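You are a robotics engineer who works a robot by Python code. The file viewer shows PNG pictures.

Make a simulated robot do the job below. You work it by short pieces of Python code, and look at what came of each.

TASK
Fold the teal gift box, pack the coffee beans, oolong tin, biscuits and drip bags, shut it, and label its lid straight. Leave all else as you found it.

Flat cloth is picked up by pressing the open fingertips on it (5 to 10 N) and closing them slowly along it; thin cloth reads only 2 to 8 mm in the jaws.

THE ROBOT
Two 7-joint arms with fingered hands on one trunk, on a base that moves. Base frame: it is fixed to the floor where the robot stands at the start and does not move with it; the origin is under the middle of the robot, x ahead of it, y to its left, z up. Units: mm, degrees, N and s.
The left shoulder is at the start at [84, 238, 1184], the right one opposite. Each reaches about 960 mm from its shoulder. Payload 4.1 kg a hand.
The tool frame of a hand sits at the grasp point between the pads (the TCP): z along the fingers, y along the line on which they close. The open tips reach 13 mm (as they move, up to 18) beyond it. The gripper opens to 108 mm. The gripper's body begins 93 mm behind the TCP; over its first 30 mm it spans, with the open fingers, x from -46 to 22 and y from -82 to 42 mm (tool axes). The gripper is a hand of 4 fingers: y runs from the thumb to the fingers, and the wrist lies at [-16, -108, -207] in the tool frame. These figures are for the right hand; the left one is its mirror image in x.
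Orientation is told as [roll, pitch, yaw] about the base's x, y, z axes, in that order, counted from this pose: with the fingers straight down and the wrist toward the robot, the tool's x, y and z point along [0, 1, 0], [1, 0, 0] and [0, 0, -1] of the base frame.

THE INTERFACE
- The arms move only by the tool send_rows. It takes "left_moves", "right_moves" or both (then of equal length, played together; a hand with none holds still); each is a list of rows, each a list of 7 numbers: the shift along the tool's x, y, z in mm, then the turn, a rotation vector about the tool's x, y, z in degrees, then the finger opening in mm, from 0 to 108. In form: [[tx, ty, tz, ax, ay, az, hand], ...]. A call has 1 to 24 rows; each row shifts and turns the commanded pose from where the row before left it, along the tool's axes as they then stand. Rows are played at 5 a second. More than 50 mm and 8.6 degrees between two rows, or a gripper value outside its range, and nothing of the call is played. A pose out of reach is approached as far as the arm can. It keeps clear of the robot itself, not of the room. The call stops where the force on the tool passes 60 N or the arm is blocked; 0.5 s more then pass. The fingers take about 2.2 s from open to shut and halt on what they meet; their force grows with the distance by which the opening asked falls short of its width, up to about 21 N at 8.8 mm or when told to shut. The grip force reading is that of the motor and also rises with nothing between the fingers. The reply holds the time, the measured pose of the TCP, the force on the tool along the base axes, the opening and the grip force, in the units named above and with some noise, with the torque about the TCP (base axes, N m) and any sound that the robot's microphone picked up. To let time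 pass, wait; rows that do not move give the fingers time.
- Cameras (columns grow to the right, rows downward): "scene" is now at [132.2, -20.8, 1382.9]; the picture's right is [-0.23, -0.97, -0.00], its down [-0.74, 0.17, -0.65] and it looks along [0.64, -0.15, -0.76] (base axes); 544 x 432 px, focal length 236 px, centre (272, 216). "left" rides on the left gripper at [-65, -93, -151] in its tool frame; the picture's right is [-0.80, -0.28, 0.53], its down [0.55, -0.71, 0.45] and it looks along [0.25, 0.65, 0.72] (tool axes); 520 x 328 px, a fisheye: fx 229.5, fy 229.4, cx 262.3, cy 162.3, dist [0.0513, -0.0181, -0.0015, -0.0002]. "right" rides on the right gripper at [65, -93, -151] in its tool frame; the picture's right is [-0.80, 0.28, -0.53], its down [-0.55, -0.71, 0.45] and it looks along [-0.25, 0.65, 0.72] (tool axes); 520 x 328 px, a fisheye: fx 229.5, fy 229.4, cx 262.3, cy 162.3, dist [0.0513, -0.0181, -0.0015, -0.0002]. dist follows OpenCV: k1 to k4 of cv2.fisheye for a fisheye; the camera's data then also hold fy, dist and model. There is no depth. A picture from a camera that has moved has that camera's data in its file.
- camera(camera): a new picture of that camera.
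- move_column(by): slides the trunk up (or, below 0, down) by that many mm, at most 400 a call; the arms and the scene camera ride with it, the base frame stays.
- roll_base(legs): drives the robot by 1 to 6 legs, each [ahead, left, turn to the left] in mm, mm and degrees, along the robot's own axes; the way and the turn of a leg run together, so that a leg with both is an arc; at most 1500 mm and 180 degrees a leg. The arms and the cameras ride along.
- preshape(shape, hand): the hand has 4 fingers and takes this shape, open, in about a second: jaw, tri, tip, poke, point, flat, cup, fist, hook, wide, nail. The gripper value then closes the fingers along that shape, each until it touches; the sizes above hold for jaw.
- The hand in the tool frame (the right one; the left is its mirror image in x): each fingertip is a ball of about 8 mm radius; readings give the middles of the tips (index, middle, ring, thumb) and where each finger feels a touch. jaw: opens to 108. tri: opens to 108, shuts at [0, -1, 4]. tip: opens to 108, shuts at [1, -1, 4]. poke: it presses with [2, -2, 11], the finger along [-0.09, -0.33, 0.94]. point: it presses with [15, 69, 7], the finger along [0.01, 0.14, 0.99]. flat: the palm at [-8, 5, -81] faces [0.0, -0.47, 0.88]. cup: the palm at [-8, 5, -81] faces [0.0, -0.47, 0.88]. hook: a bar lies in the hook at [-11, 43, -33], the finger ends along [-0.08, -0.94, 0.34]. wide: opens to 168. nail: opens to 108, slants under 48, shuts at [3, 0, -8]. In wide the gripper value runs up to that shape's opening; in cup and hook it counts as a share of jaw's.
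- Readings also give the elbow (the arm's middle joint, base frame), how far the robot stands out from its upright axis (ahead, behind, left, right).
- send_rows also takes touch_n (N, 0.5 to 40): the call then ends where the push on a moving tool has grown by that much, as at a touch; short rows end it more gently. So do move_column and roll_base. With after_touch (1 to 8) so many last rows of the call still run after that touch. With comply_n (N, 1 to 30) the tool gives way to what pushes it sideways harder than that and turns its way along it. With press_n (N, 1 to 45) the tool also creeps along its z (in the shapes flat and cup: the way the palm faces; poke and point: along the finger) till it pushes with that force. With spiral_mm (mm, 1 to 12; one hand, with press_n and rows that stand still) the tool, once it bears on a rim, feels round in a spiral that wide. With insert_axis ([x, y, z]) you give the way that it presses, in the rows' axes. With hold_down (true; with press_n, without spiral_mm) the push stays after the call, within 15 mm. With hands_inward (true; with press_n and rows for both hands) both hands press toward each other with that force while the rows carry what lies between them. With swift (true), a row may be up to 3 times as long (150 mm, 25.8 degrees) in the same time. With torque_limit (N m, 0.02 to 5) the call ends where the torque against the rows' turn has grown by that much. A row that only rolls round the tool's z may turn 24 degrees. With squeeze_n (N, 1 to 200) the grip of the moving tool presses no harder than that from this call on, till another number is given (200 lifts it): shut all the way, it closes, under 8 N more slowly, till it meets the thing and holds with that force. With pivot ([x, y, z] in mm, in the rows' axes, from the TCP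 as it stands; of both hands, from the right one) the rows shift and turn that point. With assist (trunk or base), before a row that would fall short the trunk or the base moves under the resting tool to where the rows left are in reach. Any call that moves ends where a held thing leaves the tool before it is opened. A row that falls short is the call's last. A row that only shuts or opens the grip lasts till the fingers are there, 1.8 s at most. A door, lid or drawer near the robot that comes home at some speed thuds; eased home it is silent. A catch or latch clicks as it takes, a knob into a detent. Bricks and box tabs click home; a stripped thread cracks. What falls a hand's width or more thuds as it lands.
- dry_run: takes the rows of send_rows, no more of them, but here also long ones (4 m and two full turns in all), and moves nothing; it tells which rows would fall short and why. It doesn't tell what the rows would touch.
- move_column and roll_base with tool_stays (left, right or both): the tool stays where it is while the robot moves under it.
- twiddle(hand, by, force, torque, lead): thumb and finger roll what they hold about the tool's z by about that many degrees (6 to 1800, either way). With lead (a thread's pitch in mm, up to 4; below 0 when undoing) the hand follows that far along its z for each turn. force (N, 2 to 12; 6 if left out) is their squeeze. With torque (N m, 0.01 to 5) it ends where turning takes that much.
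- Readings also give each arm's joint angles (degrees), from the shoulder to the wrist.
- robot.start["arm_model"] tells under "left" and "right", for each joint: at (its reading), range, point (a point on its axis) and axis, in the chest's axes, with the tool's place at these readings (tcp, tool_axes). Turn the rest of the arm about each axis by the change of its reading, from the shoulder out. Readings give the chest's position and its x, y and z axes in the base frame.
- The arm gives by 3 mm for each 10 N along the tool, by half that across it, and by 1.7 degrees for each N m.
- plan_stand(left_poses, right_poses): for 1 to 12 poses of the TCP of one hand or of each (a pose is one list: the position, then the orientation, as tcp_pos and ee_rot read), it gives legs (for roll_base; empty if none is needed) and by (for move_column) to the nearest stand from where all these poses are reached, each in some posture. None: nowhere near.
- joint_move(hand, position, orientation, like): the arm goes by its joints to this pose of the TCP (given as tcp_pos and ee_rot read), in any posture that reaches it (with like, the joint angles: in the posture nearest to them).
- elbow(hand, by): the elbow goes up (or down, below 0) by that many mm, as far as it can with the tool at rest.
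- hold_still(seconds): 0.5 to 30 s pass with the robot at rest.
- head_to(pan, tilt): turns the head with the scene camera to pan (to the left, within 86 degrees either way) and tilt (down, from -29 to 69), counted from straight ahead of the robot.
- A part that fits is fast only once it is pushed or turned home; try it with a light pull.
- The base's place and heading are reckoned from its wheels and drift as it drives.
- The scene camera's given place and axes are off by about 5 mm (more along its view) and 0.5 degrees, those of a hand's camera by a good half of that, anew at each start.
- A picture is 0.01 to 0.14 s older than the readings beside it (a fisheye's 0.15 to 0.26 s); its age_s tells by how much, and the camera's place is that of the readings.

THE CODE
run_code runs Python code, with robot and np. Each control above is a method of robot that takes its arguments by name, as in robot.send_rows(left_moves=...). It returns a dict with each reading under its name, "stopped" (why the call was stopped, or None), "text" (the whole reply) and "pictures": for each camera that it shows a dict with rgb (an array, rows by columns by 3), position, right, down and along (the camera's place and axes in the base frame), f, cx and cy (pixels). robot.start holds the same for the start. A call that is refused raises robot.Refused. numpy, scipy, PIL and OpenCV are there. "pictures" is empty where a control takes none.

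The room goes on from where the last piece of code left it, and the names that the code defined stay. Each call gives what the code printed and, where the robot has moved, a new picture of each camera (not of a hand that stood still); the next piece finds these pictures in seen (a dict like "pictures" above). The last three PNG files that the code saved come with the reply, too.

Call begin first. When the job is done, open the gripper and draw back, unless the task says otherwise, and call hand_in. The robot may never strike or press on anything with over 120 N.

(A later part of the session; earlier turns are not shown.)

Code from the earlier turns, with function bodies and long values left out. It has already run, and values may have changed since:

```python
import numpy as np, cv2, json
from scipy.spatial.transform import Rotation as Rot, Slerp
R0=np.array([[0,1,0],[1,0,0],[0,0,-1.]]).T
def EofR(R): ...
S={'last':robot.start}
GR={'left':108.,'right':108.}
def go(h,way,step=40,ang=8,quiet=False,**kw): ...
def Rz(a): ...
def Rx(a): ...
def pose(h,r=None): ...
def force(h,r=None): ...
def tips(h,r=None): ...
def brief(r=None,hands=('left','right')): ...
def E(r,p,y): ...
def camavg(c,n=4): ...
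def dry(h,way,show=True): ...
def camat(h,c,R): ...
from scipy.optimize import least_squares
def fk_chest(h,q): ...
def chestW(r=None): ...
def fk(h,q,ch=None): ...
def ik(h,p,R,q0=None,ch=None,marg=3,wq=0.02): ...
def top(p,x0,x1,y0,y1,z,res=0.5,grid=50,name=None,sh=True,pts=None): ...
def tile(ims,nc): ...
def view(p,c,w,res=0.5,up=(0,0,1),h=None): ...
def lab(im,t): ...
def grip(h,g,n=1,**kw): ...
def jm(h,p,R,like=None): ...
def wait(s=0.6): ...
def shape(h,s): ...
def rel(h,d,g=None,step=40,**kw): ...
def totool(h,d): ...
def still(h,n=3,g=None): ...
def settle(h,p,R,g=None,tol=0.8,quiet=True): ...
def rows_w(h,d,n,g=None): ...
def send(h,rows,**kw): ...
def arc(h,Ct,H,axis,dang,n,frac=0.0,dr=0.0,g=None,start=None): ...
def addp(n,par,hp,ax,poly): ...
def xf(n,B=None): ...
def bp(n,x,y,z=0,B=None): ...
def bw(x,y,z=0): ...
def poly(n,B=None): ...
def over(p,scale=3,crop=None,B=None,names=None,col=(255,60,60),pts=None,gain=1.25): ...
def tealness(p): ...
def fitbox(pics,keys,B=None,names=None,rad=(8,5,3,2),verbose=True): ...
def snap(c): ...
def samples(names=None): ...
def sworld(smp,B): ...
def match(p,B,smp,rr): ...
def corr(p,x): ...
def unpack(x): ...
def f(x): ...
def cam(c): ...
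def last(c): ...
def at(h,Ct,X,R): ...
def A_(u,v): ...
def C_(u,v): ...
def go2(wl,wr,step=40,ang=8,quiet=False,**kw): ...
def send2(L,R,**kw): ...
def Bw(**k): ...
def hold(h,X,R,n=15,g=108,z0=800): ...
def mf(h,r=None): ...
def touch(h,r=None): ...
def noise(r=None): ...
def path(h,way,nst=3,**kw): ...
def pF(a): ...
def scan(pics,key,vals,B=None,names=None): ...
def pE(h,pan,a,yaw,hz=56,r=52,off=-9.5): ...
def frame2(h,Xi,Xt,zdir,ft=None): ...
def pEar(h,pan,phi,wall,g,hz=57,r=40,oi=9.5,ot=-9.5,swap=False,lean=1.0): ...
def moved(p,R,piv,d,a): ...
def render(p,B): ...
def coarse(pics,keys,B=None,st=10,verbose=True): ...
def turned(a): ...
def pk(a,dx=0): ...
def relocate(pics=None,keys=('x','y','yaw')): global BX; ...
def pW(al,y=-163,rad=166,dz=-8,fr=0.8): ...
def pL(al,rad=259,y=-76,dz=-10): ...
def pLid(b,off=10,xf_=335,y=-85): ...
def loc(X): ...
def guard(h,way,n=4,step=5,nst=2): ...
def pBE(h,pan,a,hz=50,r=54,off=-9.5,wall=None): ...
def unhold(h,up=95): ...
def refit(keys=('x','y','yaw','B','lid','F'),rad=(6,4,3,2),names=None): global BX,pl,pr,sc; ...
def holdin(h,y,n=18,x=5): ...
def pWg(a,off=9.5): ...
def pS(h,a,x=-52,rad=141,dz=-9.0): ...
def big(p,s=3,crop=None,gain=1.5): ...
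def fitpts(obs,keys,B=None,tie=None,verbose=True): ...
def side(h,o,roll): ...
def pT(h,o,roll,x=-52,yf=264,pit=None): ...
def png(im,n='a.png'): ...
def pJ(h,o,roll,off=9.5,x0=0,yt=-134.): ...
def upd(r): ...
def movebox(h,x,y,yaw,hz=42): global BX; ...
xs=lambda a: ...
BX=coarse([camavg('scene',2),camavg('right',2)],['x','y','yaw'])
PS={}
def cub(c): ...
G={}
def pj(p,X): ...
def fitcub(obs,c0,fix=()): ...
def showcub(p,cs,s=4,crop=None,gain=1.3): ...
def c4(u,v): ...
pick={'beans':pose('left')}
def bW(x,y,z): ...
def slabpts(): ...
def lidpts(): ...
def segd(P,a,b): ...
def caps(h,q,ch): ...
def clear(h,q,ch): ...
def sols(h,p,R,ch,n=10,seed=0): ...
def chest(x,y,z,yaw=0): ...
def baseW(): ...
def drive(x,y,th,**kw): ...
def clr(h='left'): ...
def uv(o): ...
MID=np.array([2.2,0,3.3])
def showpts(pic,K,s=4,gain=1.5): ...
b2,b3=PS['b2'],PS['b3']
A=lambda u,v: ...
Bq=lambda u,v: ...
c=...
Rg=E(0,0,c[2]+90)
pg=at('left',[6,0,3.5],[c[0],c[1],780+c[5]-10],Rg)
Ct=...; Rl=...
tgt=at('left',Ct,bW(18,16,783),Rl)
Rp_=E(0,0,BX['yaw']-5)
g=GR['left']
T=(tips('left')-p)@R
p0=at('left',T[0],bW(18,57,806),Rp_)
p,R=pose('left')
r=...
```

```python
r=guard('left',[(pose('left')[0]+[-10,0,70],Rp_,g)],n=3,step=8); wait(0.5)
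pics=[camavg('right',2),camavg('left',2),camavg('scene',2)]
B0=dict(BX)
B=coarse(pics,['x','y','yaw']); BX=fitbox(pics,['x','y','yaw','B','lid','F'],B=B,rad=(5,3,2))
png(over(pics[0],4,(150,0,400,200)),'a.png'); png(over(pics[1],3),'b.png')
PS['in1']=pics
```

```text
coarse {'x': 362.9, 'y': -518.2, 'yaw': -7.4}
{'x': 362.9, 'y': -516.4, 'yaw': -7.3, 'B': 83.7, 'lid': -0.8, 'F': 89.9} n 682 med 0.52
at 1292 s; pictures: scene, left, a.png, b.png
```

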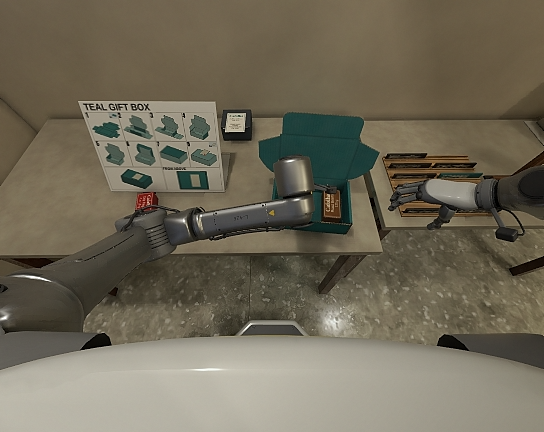

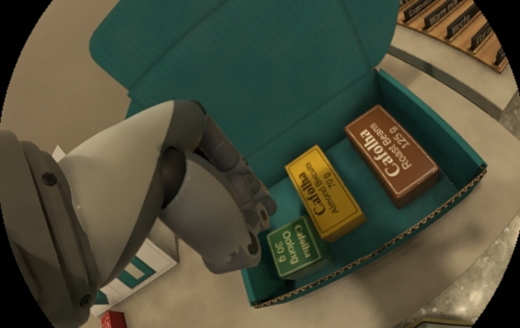

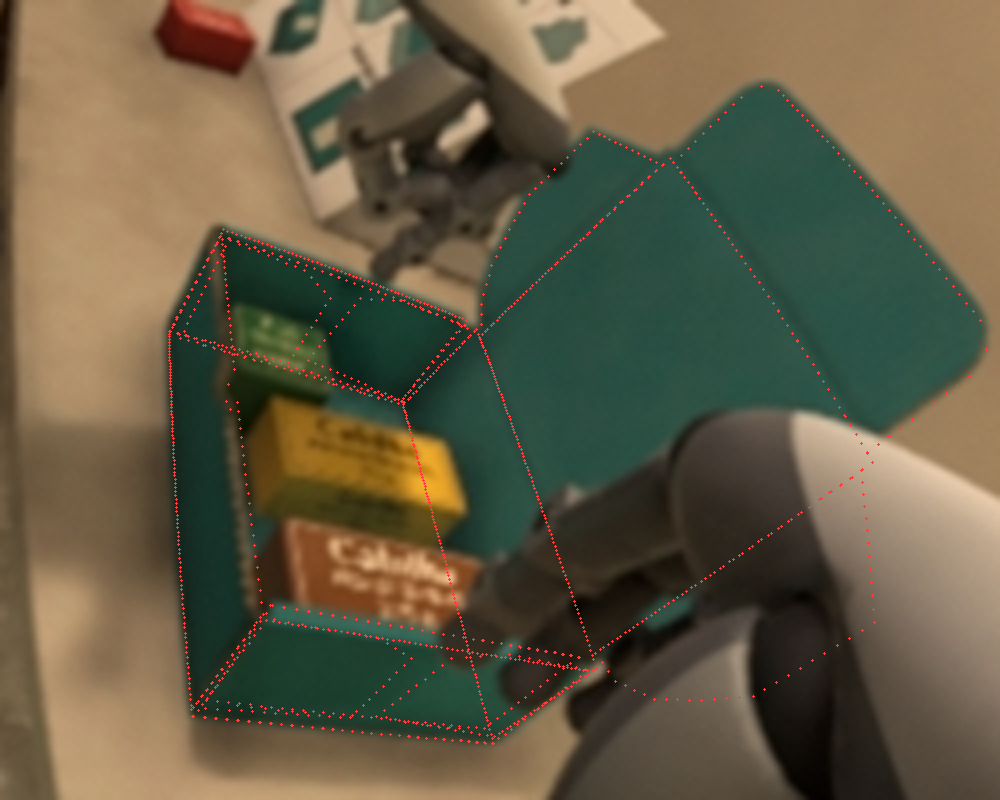

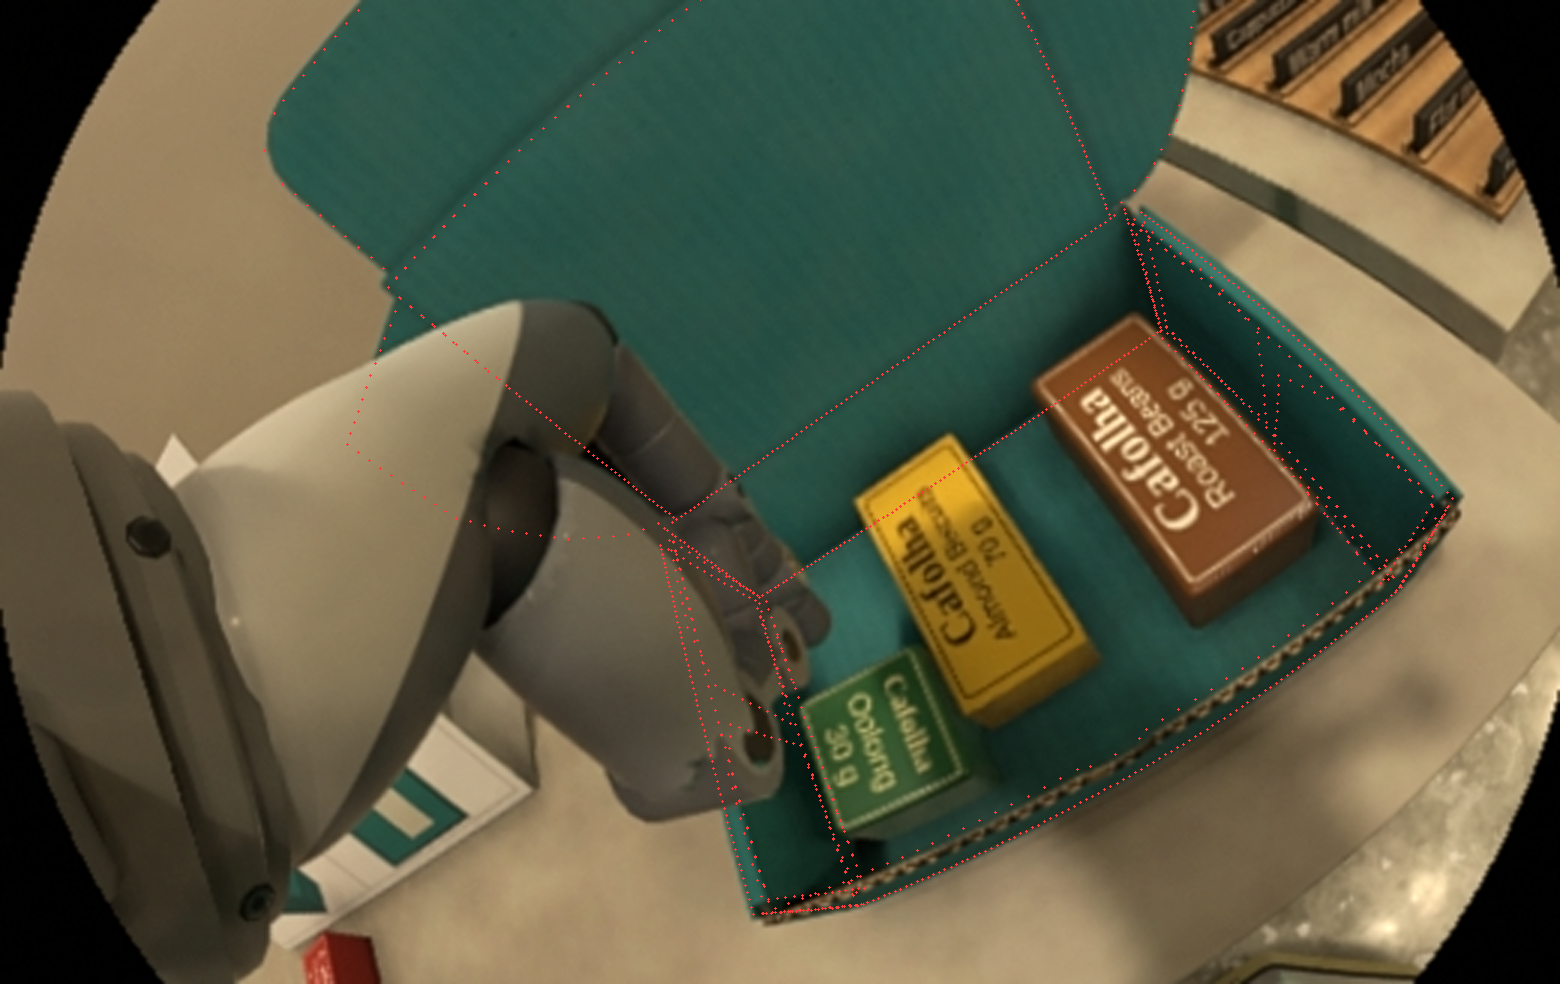

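```python
pl=pics[1]
def gl(x,y,a,L,W,H): return np.array([*bw(x,y)[:2],BX['yaw']+a,L,W,H,783])
def rep(n): c=G[n]; print(n,np.round(loc([c[0],c[1],783])[:2],1),round(c[2]-BX['yaw'],1),'corners',np.round([loc(k)[:2] for k in cub(c)[:4]]).astype(int).tolist())
FX=(3,4,5,6)
G['bisc']=fitcub([(pl,950,432,3),(pl,852,499,3),(pl,967,714,3),(pl,1092,638,3),(pl,1103,660,3),(pl,990,730,3)],gl(18,16,0,110,51,33),FX)
G['beans']=fitcub([(pl,1138,311,3),(pl,1030,383,3),(pl,1190,600,3),(pl,1318,507,3),(pl,1198,630,3)],gl(8,-73,0,112,56,42),FX)
G['tin']=fitcub([(pl,918,644,3),(pl,799,704,3),(pl,845,842,3),(pl,973,781,3)],gl(-34,73,-4,54,54,44),FX)
for n in('bisc','beans','tin'): rep(n)
Rp_=E(0,0,BX['yaw']-5); PKl=np.array([-2.1,0,4])
xb=loc([*G['bisc'][:2],783])[0]
p0=at('left',PKl,bW(xb+1,56,806),Rp_)
settle('left',p0+[0,0,60],Rp_,g)
r=guard('left',[(p0,Rp_,g)],n=2.5,step=5); print(np.round(loc(tips('left')[0]),1),mf('left'),touch('left'))
if not r['stopped']:
    r=path('left',[(at('left',PKl,bW(xb+1,34,806),Rp_),Rp_,g)],step=3); print(np.round(loc(tips('left')[0]),1),touch('left'))
    a=camavg('left',2); png(showcub(a,[G['beans'],gl(xb,0,0,110,51,33)],4,(180,60,480,328)),'a.png')
```

```text
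[ 382.9 -501.5   -5.4  110.    51.    33.   783. ] rms 0.73 [1, 0, 3, 2, 6, 7]
[ 362.2 -591.4   -7.6  112.    56.    42.   783. ] rms 0.66 [1, 0, 3, 2, 7]
[ 337.  -440.7   -9.    54.    54.    44.   783. ] rms 0.94 [1, 0, 3, 2]
bisc [18.  17.3] 1.9 corners [[72, 45], [74, -6], [-36, -10], [-38, 41]]
beans [  8.8 -74.4] -0.3 corners [[65, -47], [65, -103], [-47, -102], [-47, -46]]
tin [-35.3  71.8] -1.7 corners [[-8, 98], [-9, 44], [-63, 46], [-62, 100]]
[19.3 55.1 25.7] [ 0.1  0.6 -0.1] None
[24.6 33.4 23.2] left_touch: [[-5.9, 14.6, -18.8], -, -, -]
at 1300 s; pictures: scene, left, a.png
```

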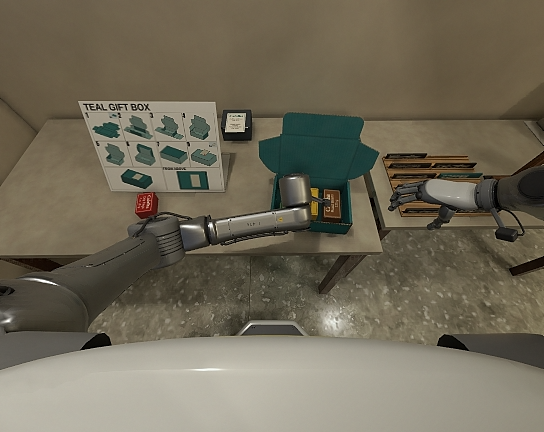

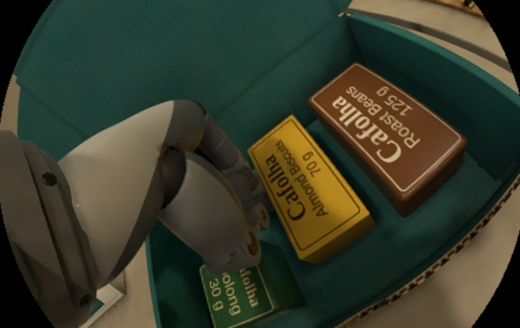

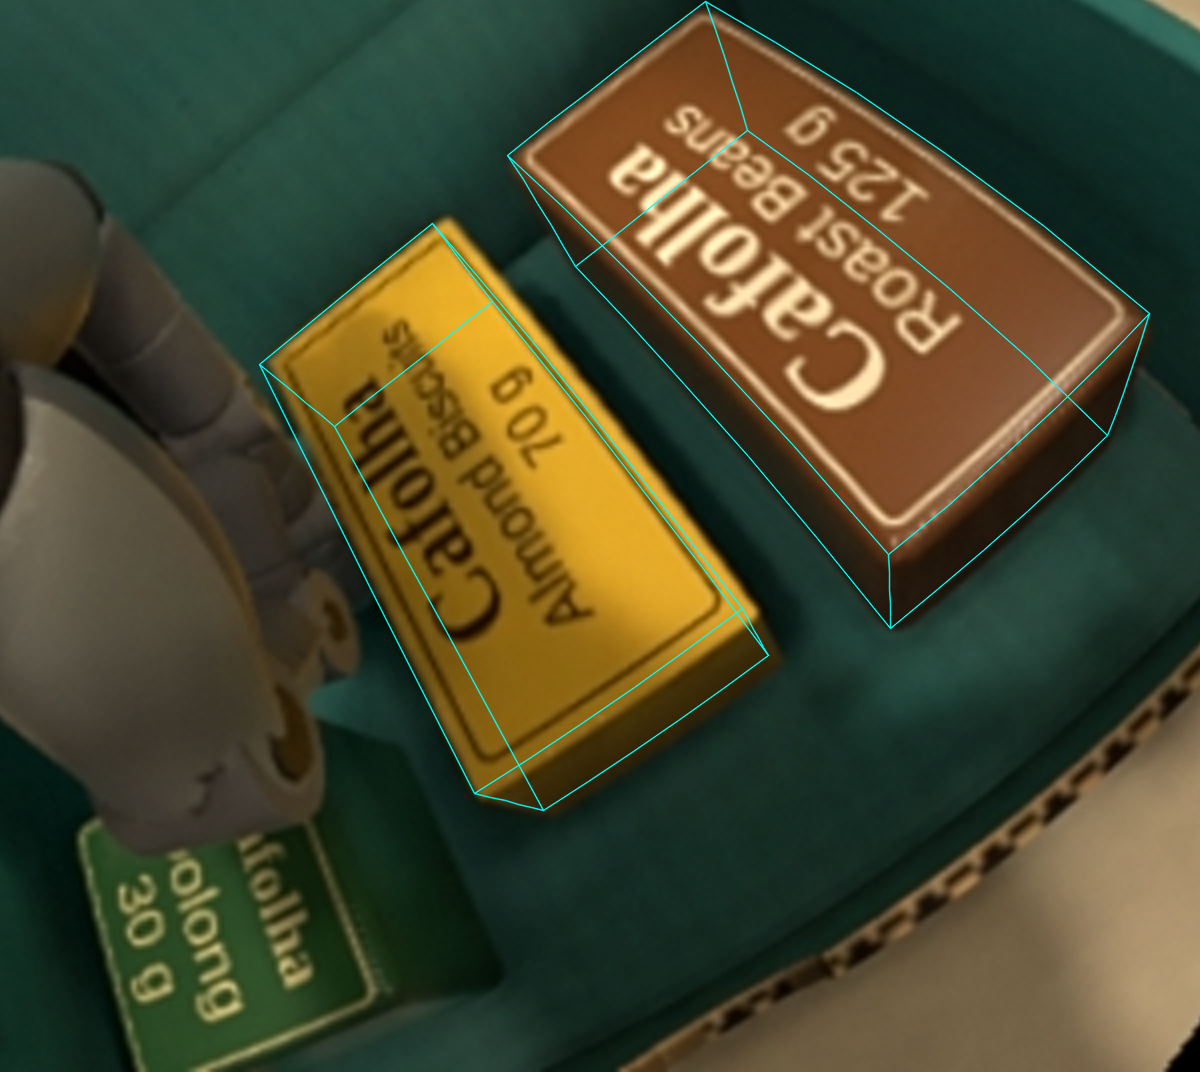

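```python
r=path('left',[(at('left',PKl,bW(xb-2,17,806),Rp_),Rp_,g)],step=3); print(np.round(loc(tips('left')[0]),1),touch('left'))
r=path('left',[(at('left',PKl,bW(xb-2,30,806),Rp_),Rp_,g)],step=6)
r=guard('left',[(bW(10,30,920),Rp_,g)],n=3,step=8)
G['bisc']=gl(18,-19,0,110,51,33)
a=camavg('left',2); png(showcub(a,[G['beans'],G['bisc'],G['tin']],4,(180,60,480,328)),'a.png')
go('left',[(bW(-70,60,950),Rp_,g),((290,-150,950),E(0,0,-30),g)],quiet=True); shape('left','tip'); 
go('left',[((330,70,920),E(0,0,-55),72)]); clr(); wait(0.6)
PS['d0']=camavg('left',2); png(showcub(PS['d0'],[G['drip']],6),'b.png')
```

```text
[14.8 15.7 26.3] left_touch: [[-10.9, 3.3, -8.0], -, -, -]
t 1314.3 stopped None
  left [326.   69.5 916.8] [  0.2  -0.1 -54.5] F [-0.8  0.2 -0.5] w 74.8 gf 0.0 tip elb [ -12.  232. 1300.]
   clear card/lid/wall [190. 419. 524.] q [28.6, 89.5, -54.1, 109.2, 109.2, -32.3, -43.1] elbow [ -15.  235. 1299.]
at 1315 s; pictures: scene, left, a.png, b.png
```

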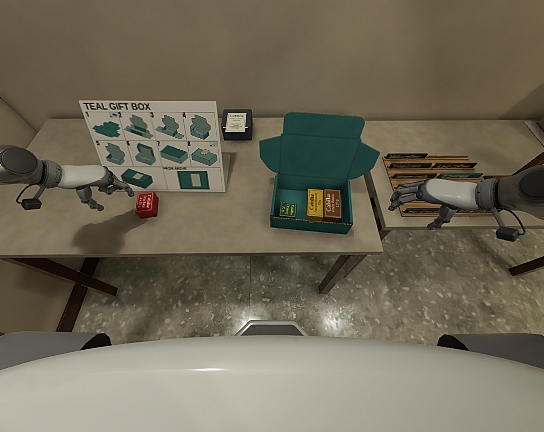

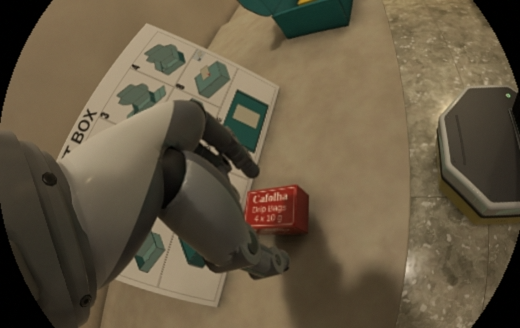

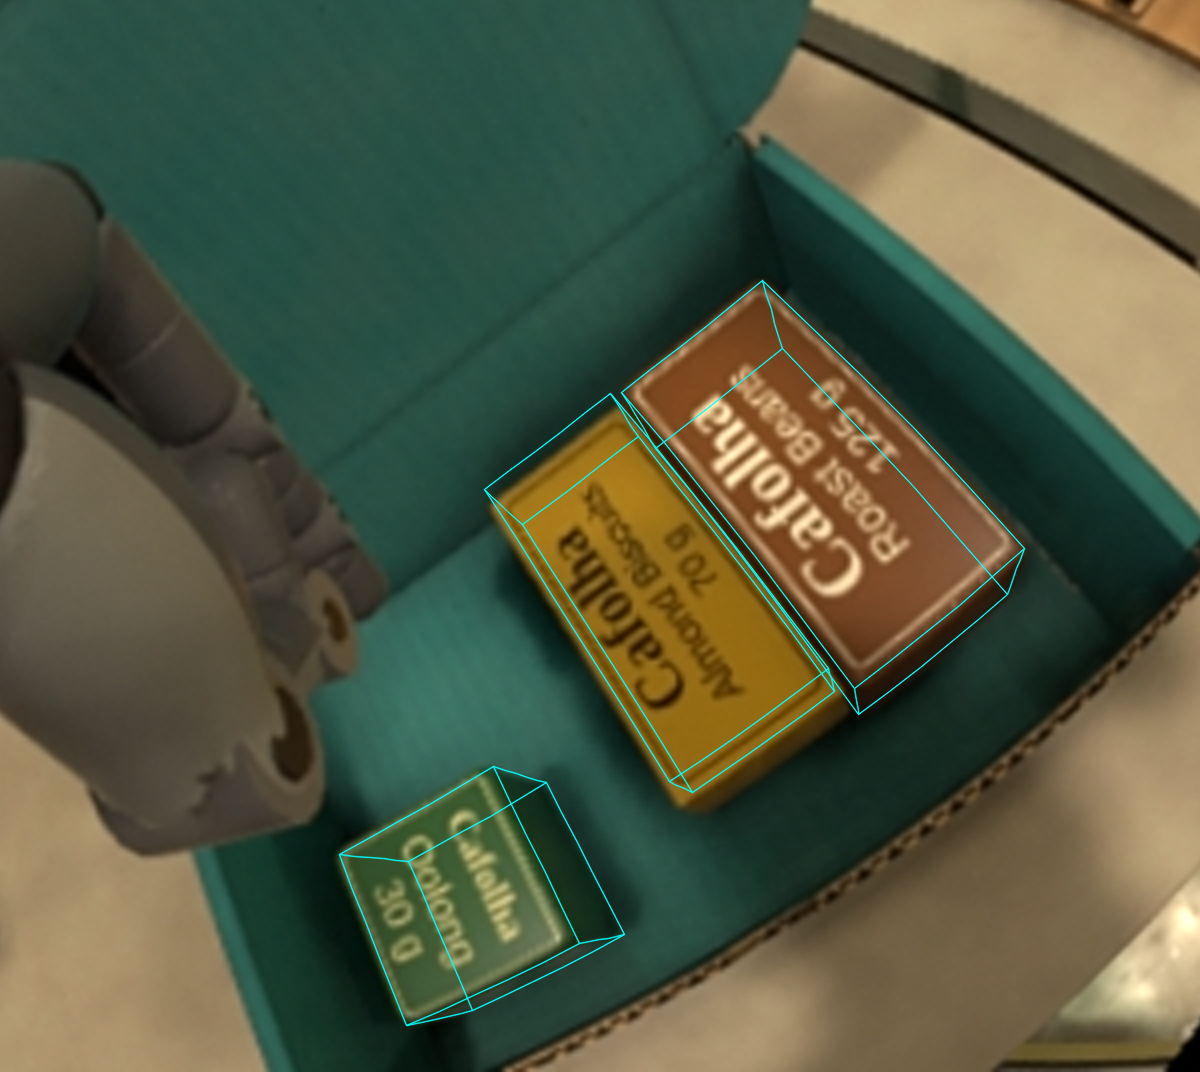

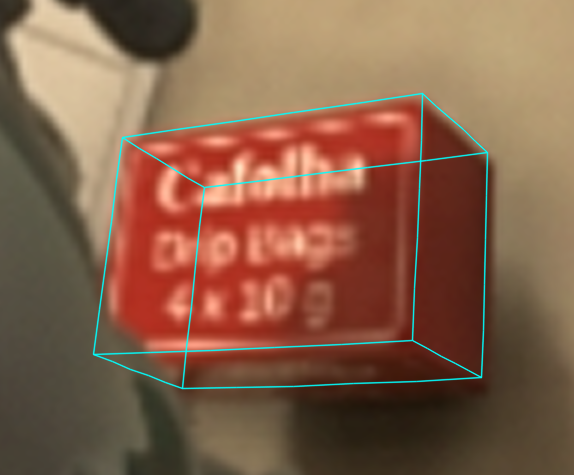

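```python
G['bisc']=gl(12,-20,0,110,51,33)
c=G['drip']=np.array([389,43.5,8.7,80,54,37.])
Rt=Rz(c[2]-90)@Rx(12)@Rz(3.6)@R0
pg=at('left',MID,[c[0],c[1],807],Rt)
t=dry('left',[(pg+[0,0,50],Rt,70),(pg,Rt,70)])
if 'every row' in t:
    go('left',[(pg+[-10,0,70],Rt,70)],step=20,quiet=True); settle('left',pg+[0,0,45],Rt,70); clr()
    a=camavg('left',2); png(showcub(a,[c],5),'a.png')
    r=guard('left',[(pg,Rt,70)],n=2.5,step=5); print(r['stopped']); clr()
    if not r['stopped']:
        r=grip('left',0,3,squeeze_n=7); brief(hands=('left',)); pick['drip']=pose('left')
        r=path('left',[(pg+[-10,0,40],Rt,0)],step=8); print(mf('left'),touch('left'))
        pp,Rp=pick['drip']; Ct=Rp.T@(np.array([c[0],c[1],780])-pp); Ct[1]=-1.2; print(Ct)
        Rl=Rz(BX['yaw']-c[2])@Rp
        tgt=at('left',Ct,bW(35.5,59,783),Rl); print(tgt)
        way=[((310,0,920),Rp,0),((310,-420,930),Rl,0),(tgt+[0,0,100],Rl,0)]
        t=dry('left',way+[(tgt,Rl,0)])
        if 'every row' in t:
            go('left',way[:2],step=25,ang=5,quiet=True); clr(); LIDP=lidpts()
            r=path('left',way[2:],step=8,touch_n=3); settle('left',tgt+[0,0,100],Rl,0); clr()
            a=camavg('left',2); png(over(a,3),'b.png')
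```

```text
every row is in reach
left fingertips at the last pose, as now bent (base frame): [[378.0, 126.0, 805.0], [352.0, 167.0, 861.0], [362.0, 179.0, 874.0], [337.0, 204.0, 807.0]]
   clear card/lid/wall [115. 376. 473.] q [29.9, 74.0, -50.5, 94.9, 108.8, -41.8, -74.0] elbow [  34.  209. 1213.]
None
   clear card/lid/wall [ 94. 375. 474.] q [28.6, 69.7, -51.8, 89.8, 108.7, -39.8, -78.2] elbow [  40.  198. 1186.]
t 1323.3 stopped None
  left [386.9  43.5 809.9] [ 12.   -0.7 -77.6] F [ 1.2  0.3 -0.3] w 50.3 gf 7.2 tip elb [  40.  196. 1190.]
   > left_touch: [[0.6, 23.4, 3.8], -, -, [2.8, -32.5, 3.2]]
[-0.  -0.1 -0.3] left_touch: [[1.0, 23.5, 4.4], -, -, [3.5, -32.3, 2.8]]
[-4.21 -1.2  29.68]
[ 403.51 -463.11  812.92]
every row is in reach
left fingertips at the last pose, as now bent (base frame): [[538.0, -339.0, 813.0], [525.0, -309.0, 880.0], [539.0, -304.0, 891.0], [525.0, -274.0, 814.0]]
   clear card/lid/wall [258. 117. 538.] q [47.6, 37.0, -66.3, 122.2, 50.6, -58.1, -7.6] elbow [ 186.   20. 1105.]
   clear card/lid/wall [198.  49. 444.] q [55.1, 28.4, -66.4, 100.2, 60.9, -52.8, -18.6] elbow [ 222.  -44. 1121.]
at 1338 s; pictures: scene, left, a.png, b.png
```

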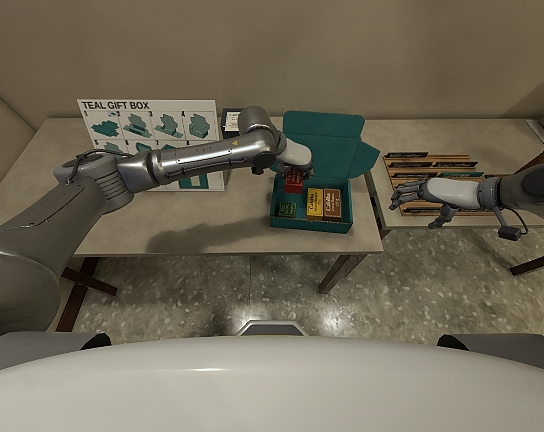

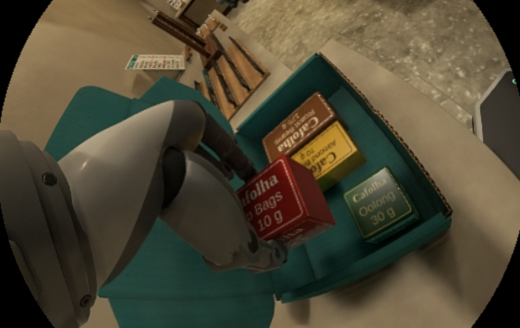

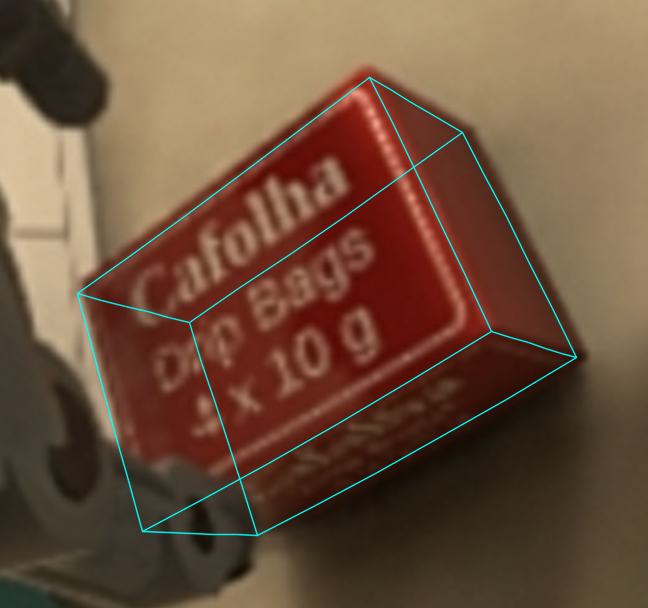

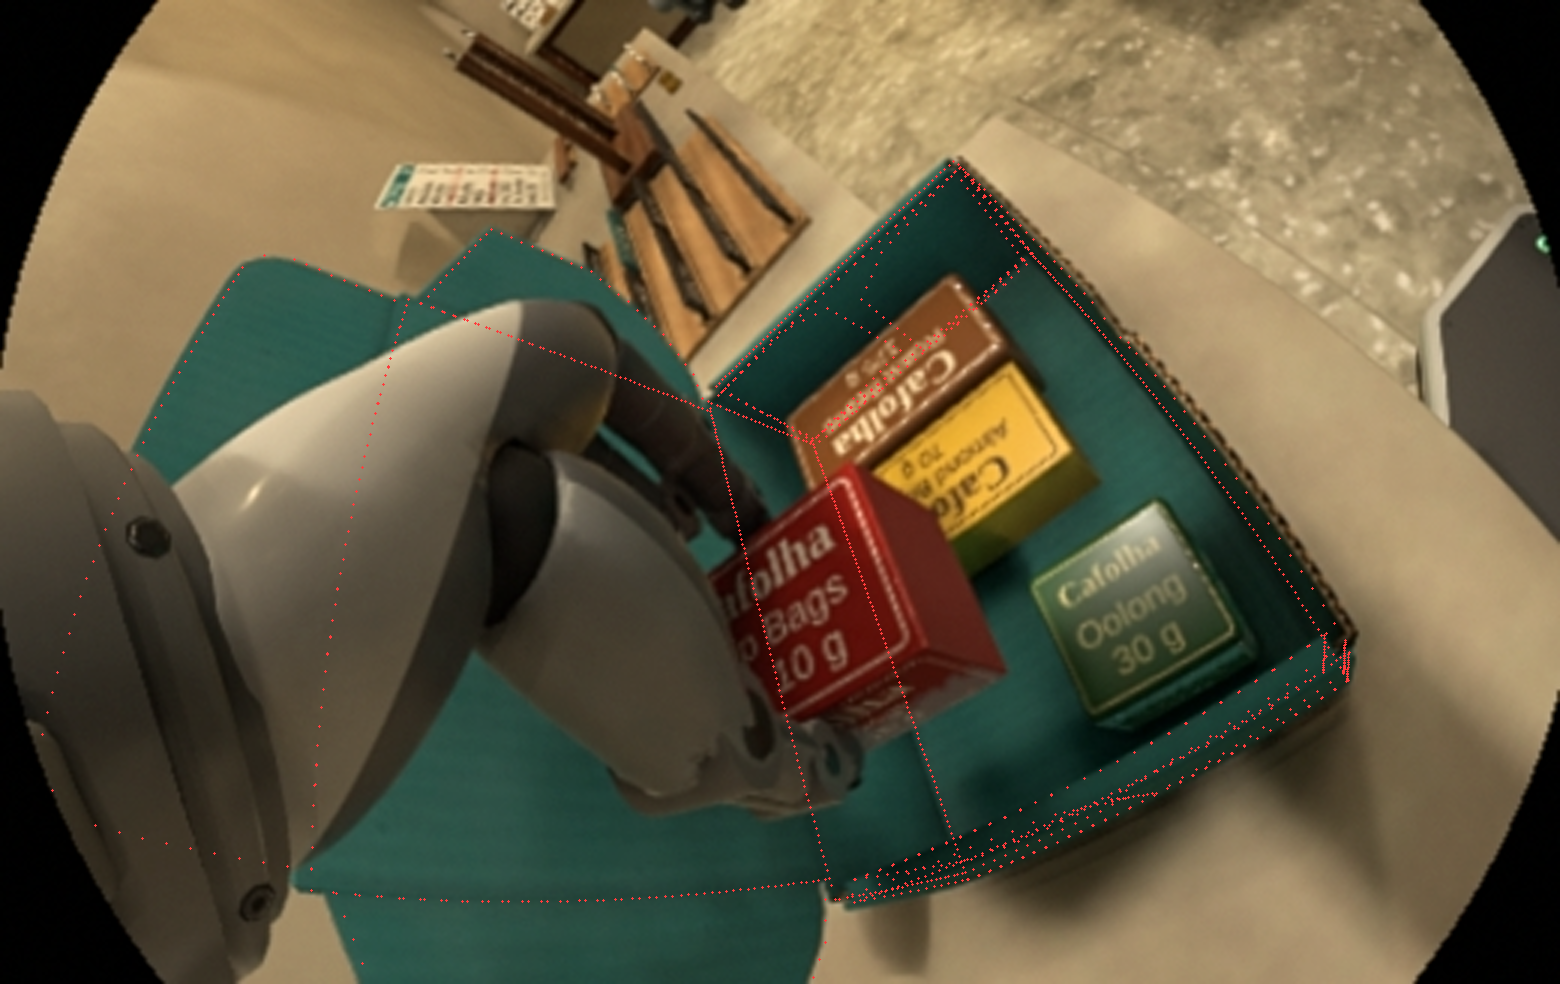

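```python
Ct[1]=-4.3
tgt=at('left',Ct,bW(36,58,783),Rl)
settle('left',tgt+[0,0,70],Rl,0)
p,R=pose('left'); a=camavg('left',2); K=(cub(G['drip'])-pp)@Rp; K[:,1]+=Ct[1]-K[:,1].mean()
png(showpts(a,p+K@R.T,5),'a.png')
r=guard('left',[(tgt+[0,0,8],Rl,0)],n=2,step=3); print(r['stopped'],pose('left')[0]-tgt,mf('left')); clr()
if not r['stopped']:
    r=guard('left',[(tgt+[0,0,-4],Rl,0)],n=1.5,step=1.5); print(pose('left')[0]-tgt,mf('left'))
    r=grip('left',59,3); print(touch('left'))
    r=guard('left',[(tgt+[0,0,80],Rl,59)],n=3,step=6); print(r['stopped'])
    go('left',[(bW(-50,90,940),Rl,59)],step=15,quiet=True); wait(0.5)
    G['drip']=gl(36,58,0,80,54,37)
    a=camavg('left',2); png(showcub(a,[G[k] for k in('tin','beans','bisc','drip')],4),'b.png')
    s=camavg('scene',2); png(showcub(s,[G[k] for k in('tin','beans','bisc','drip')],8,(250,140,380,250)),'c.png')
```

```text
1005 669
STOP stopped in row 21 (left hand): the force on the tool changed by as much as was asked; the commanded pose now lies on the row's line, as far along as the tool got
stopped in row 21 (left hand): the force on the tool changed by as much as was asked; the commanded pose now lies on the row's line, as far along as the tool got [-0.07 -1.86 17.85] [ 0.4 -0.3 -0.1]
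   clear card/lid/wall [168.  37. 443.] q [50.5, 24.0, -69.7, 90.6, 58.8, -45.7, -25.2] elbow [ 203.  -64. 1084.]
at 1345 s; pictures: scene, left, a.png
```

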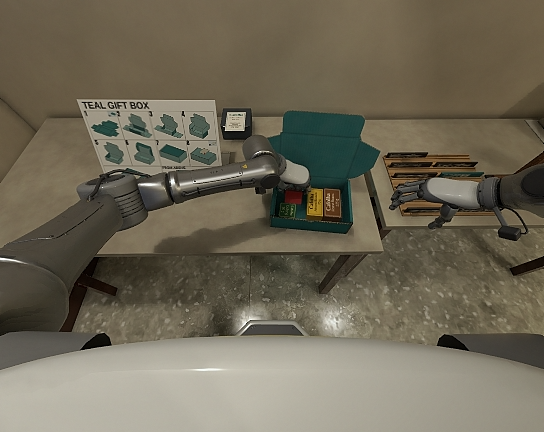

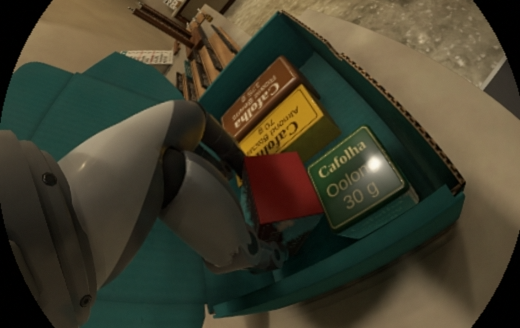

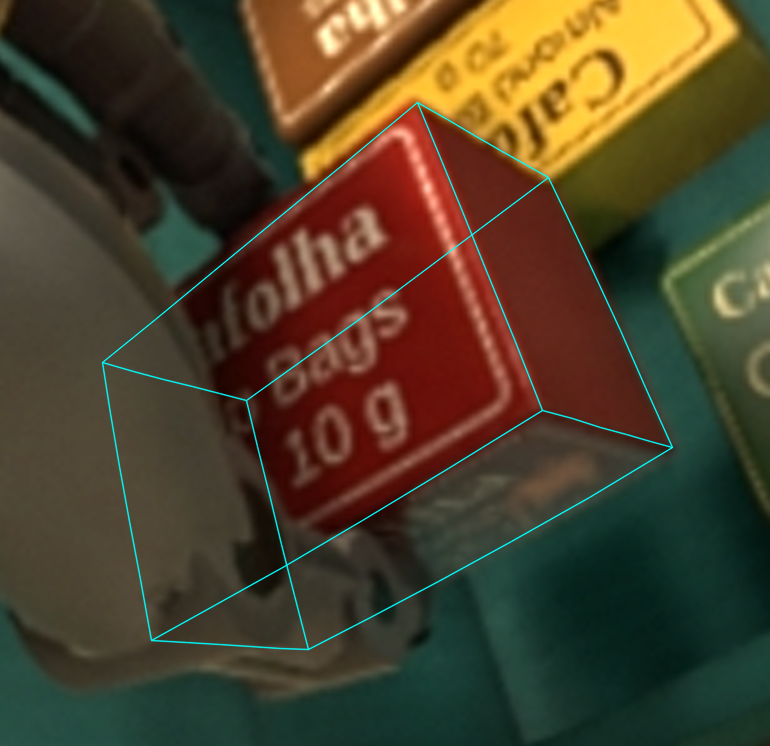

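```python
a0=camavg('left',2)
p,R=pose('left')
r=guard('left',[(p+[-4,0,30],Rl,0),(p+[-10,0,100],Rl,0)],n=3,step=5); print(r['stopped'],touch('left'))
go('left',[(bW(-20,100,950),Rl,0),((330,-220,930),Rl,0)],step=20,quiet=True); wait(0.6)
a=camavg('left',2); b=camavg('right',3); s=camavg('scene',3)
png(big(a,5,(200,100,380,290),1.8),'a.png'); png(big(s,8,(170,130,380,250),1.4),'b.png'); png(showcub(a0,[G['tin'],G['bisc']],4),'c.png')
```

```text
None left_touch: [[0.6, 23.2, 4.0], -, -, [2.8, -31.8, 2.9]]
at 1354 s; pictures: scene, left, a.png, b.png, c.png
```

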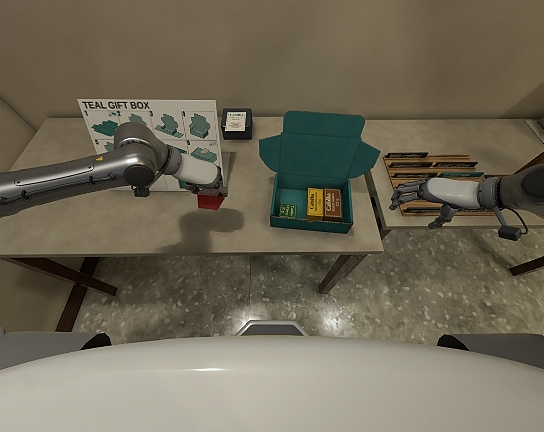

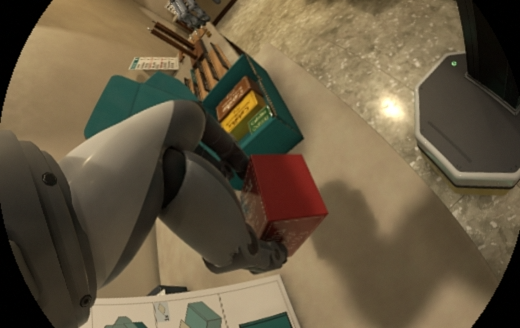

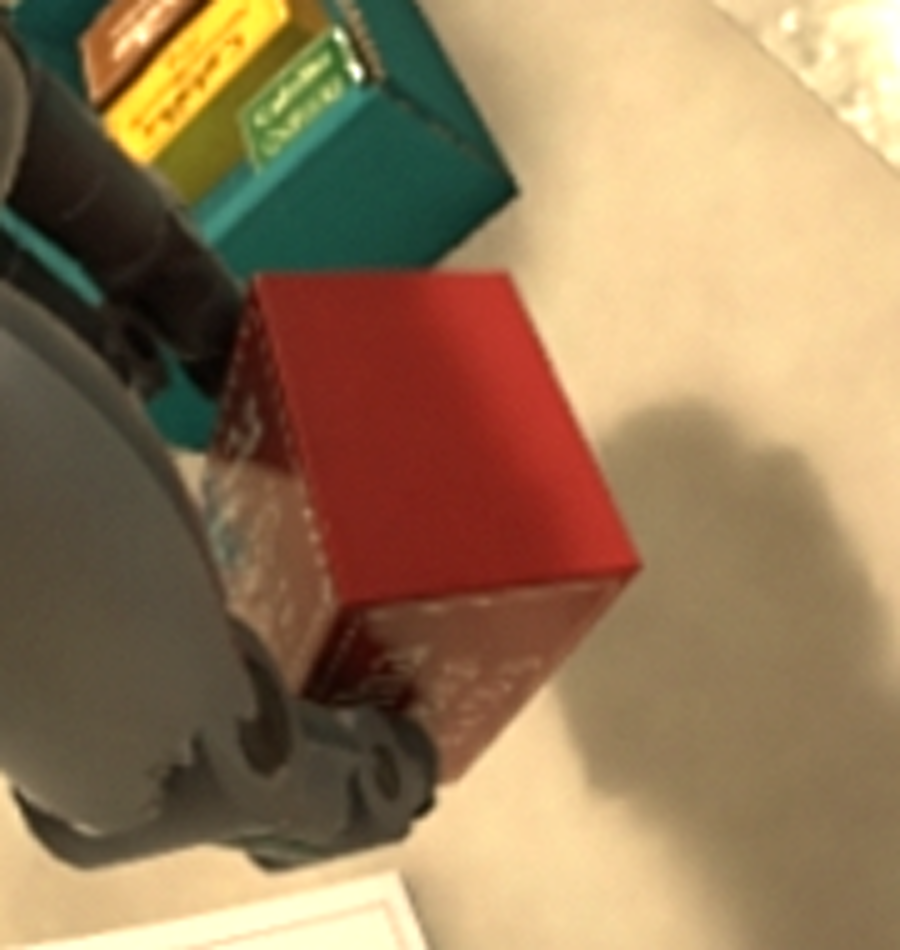

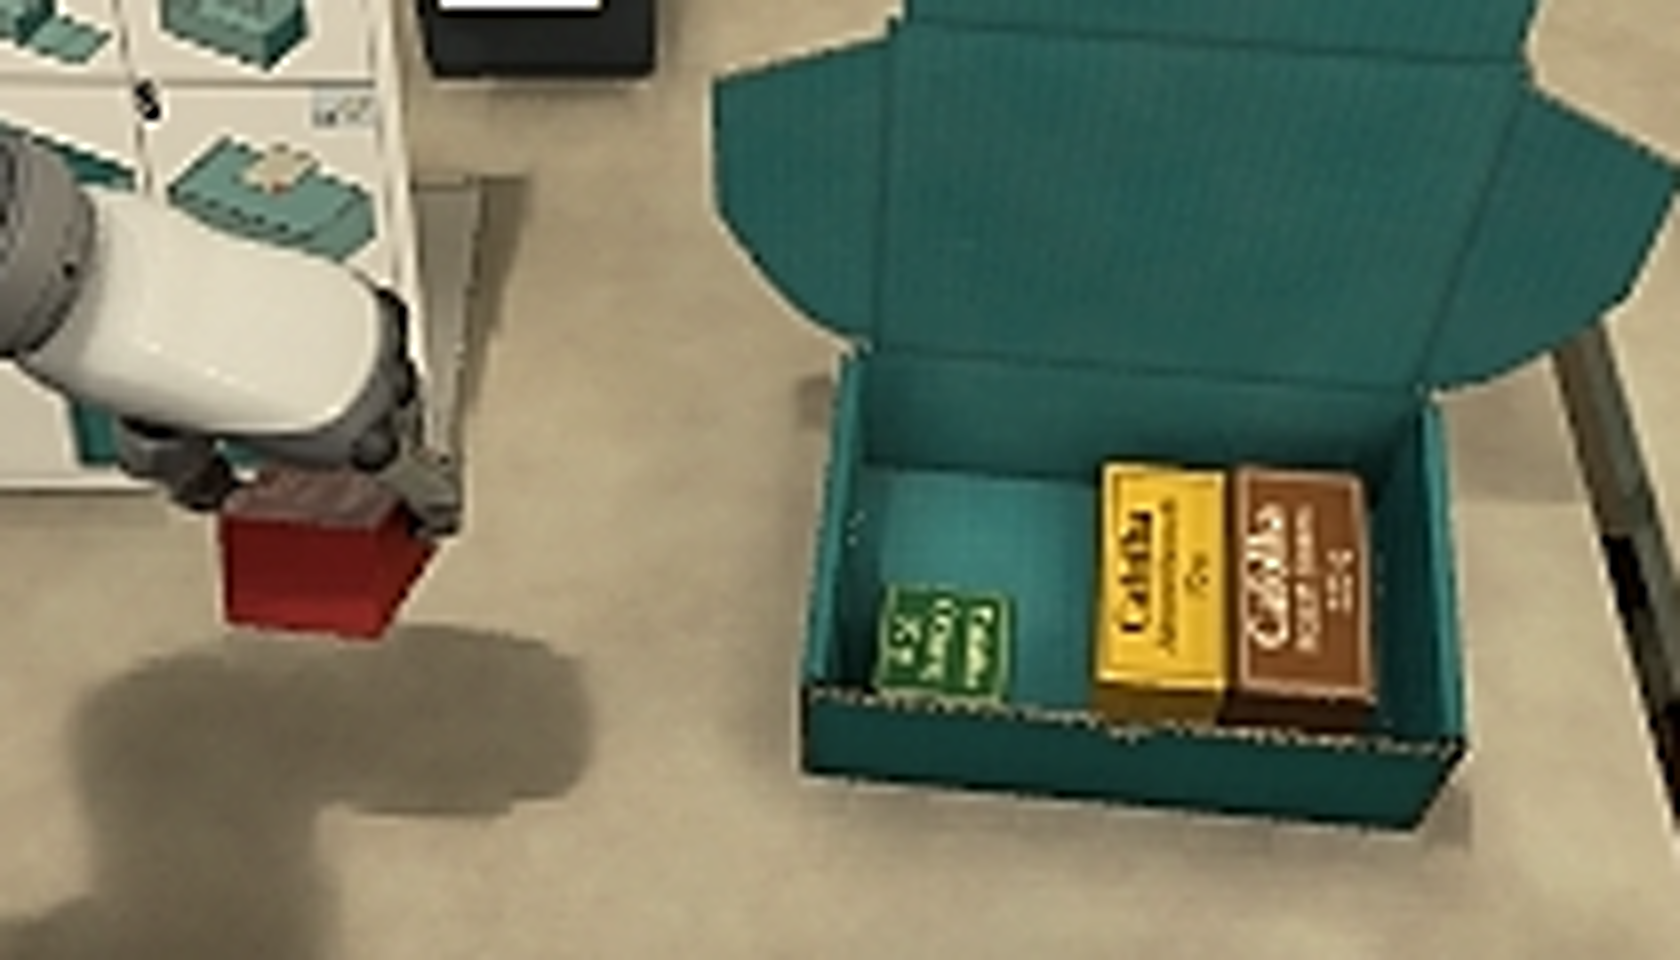

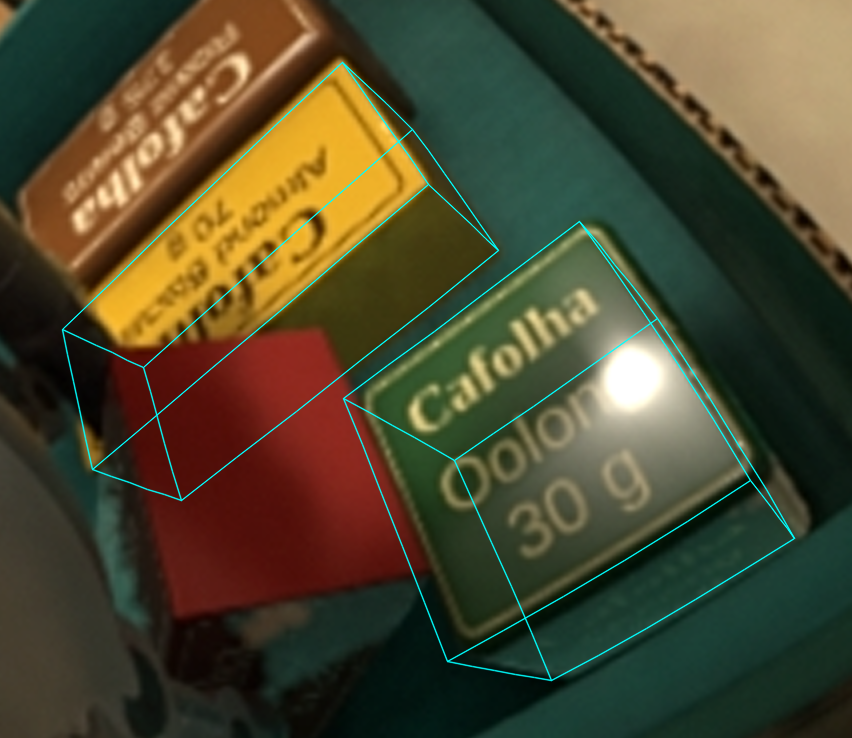

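```python
p,R=pose('left')
A=lambda u,v:np.array([(u+200*5+.5)/5-.5,(v+100*5+.5)/5-.5])
obs=[A(255,272),A(510,270),A(641,566),A(340,606)]
K0=(cub(np.array([389,43.5,8.7,80,54,37.]))-pp)@Rp; K0[:,1]+=-4.3-K0[:,1].mean()
ax=Rp.T@Rz(8.7)@np.array([0,1,0]); piv=np.array([1.7,-4,3.4])
def Kof(z): return (K0-piv)@Rot.from_rotvec(ax*np.radians(z[0])).as_matrix().T+piv+[z[1],z[2],z[3]]
def f(z): 
    K=Kof(z); return np.r_[np.concatenate([pj(a,p+R@K[i])-o for i,o in zip((2,6,7,3),obs)]),0.1*np.array(z[1:])]
s_=least_squares(f,[30,0,0,0]); print(s_.x,np.round(s_.fun,1)); th=s_.x[0]
png(showpts(a,p+Kof(s_.x)@R.T,4),'a.png')
Rv=Rot.from_rotvec(-(R@ax)*np.radians(th)).as_matrix()@R; print(EofR(Rv))
Kw=Kof(s_.x)@Rv.T; print(np.round(Kw,1))
pd=np.array([330,-200,780-Kw[:,2].min()])
t=dry('left',[(pd+[0,0,40],Rv,0),(pd,Rv,0)])
if 'every row' in t and 15<th<60:
    go('left',[(pd+[0,0,40],Rv,0)],step=15,ang=5); clr()
    r=guard('left',[(pd+[0,0,10],Rv,0)],n=2,step=4); print(r['stopped'])
    if not r['stopped']: r=guard('left',[(pd+[0,0,-6],Rv,0)],n=1.5,step=1.5)
    print(pose('left')[0]-pd)
    grip('left',70,3); r=guard('left',[(pd+[0,0,70],Rv,70)],n=3,step=8)
    go('left',[((310,-170,900),Rz(-80)@Rx(12)@R0,70)],step=15,ang=6); wait(0.6)
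    PS['d1']=camavg('left',2); png(big(PS['d1'],6,(220,110,420,300),1.4),'b.png')
```

```text
[34.65 -1.31 -1.98 -5.02] [ 0.1  0.  -3.4 -2.2 -1.1  0.1  3.4  1.6 -0.1 -0.2 -0.5]
877 525
[ 46.61  -2.76 -94.77]
[[ 42.4  28.   11.1]
 [ 35.5 -25.6  11.2]
 [-43.8 -15.3  11.2]
 [-36.9  38.3  11.1]
 [ 42.4  27.9 -25.9]
 [ 35.5 -25.7 -25.8]
 [-43.8 -15.4 -25.8]
 [-36.9  38.2 -25.9]]
every row is in reach
left fingertips at the last pose, as now bent (base frame): [[387.0, -116.0, 804.0], [339.0, -94.0, 856.0], [344.0, -91.0, 873.0], [373.0, -52.0, 804.0]]
t 1356.0 stopped None
  left [ 328.6 -201.7  844.2] [ 46.4  -2.5 -94.8] F [-0.1 -0.8 -1.5] w 48.5 gf 7.0 tip elb [ -38.  160. 1064.]
   > left_touch: [[0.5, 23.0, 4.2], -, -, [2.4, -31.5, 3.6]]
   clear card/lid/wall [193. 245. 583.] q [8.7, 55.1, -51.9, 120.1, 22.8, -21.1, -39.6] elbow [ -41.  159. 1064.]
None
STOP stopped in row 8 (left hand): the force on the tool changed by as much as was asked; the commanded pose now lies on the row's line, as far along as the tool got
[ 0.73 -1.67  4.12]
t 1367.6 stopped None
  left [ 308.8 -170.   900.3] [ 11.9   0.2 -79.9] F [ 0.1 -0.3 -0.5] w 70.6 gf 0.0 tip elb [  39.  189. 1165.]
at 1368 s; pictures: scene, left, a.png, b.png
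```

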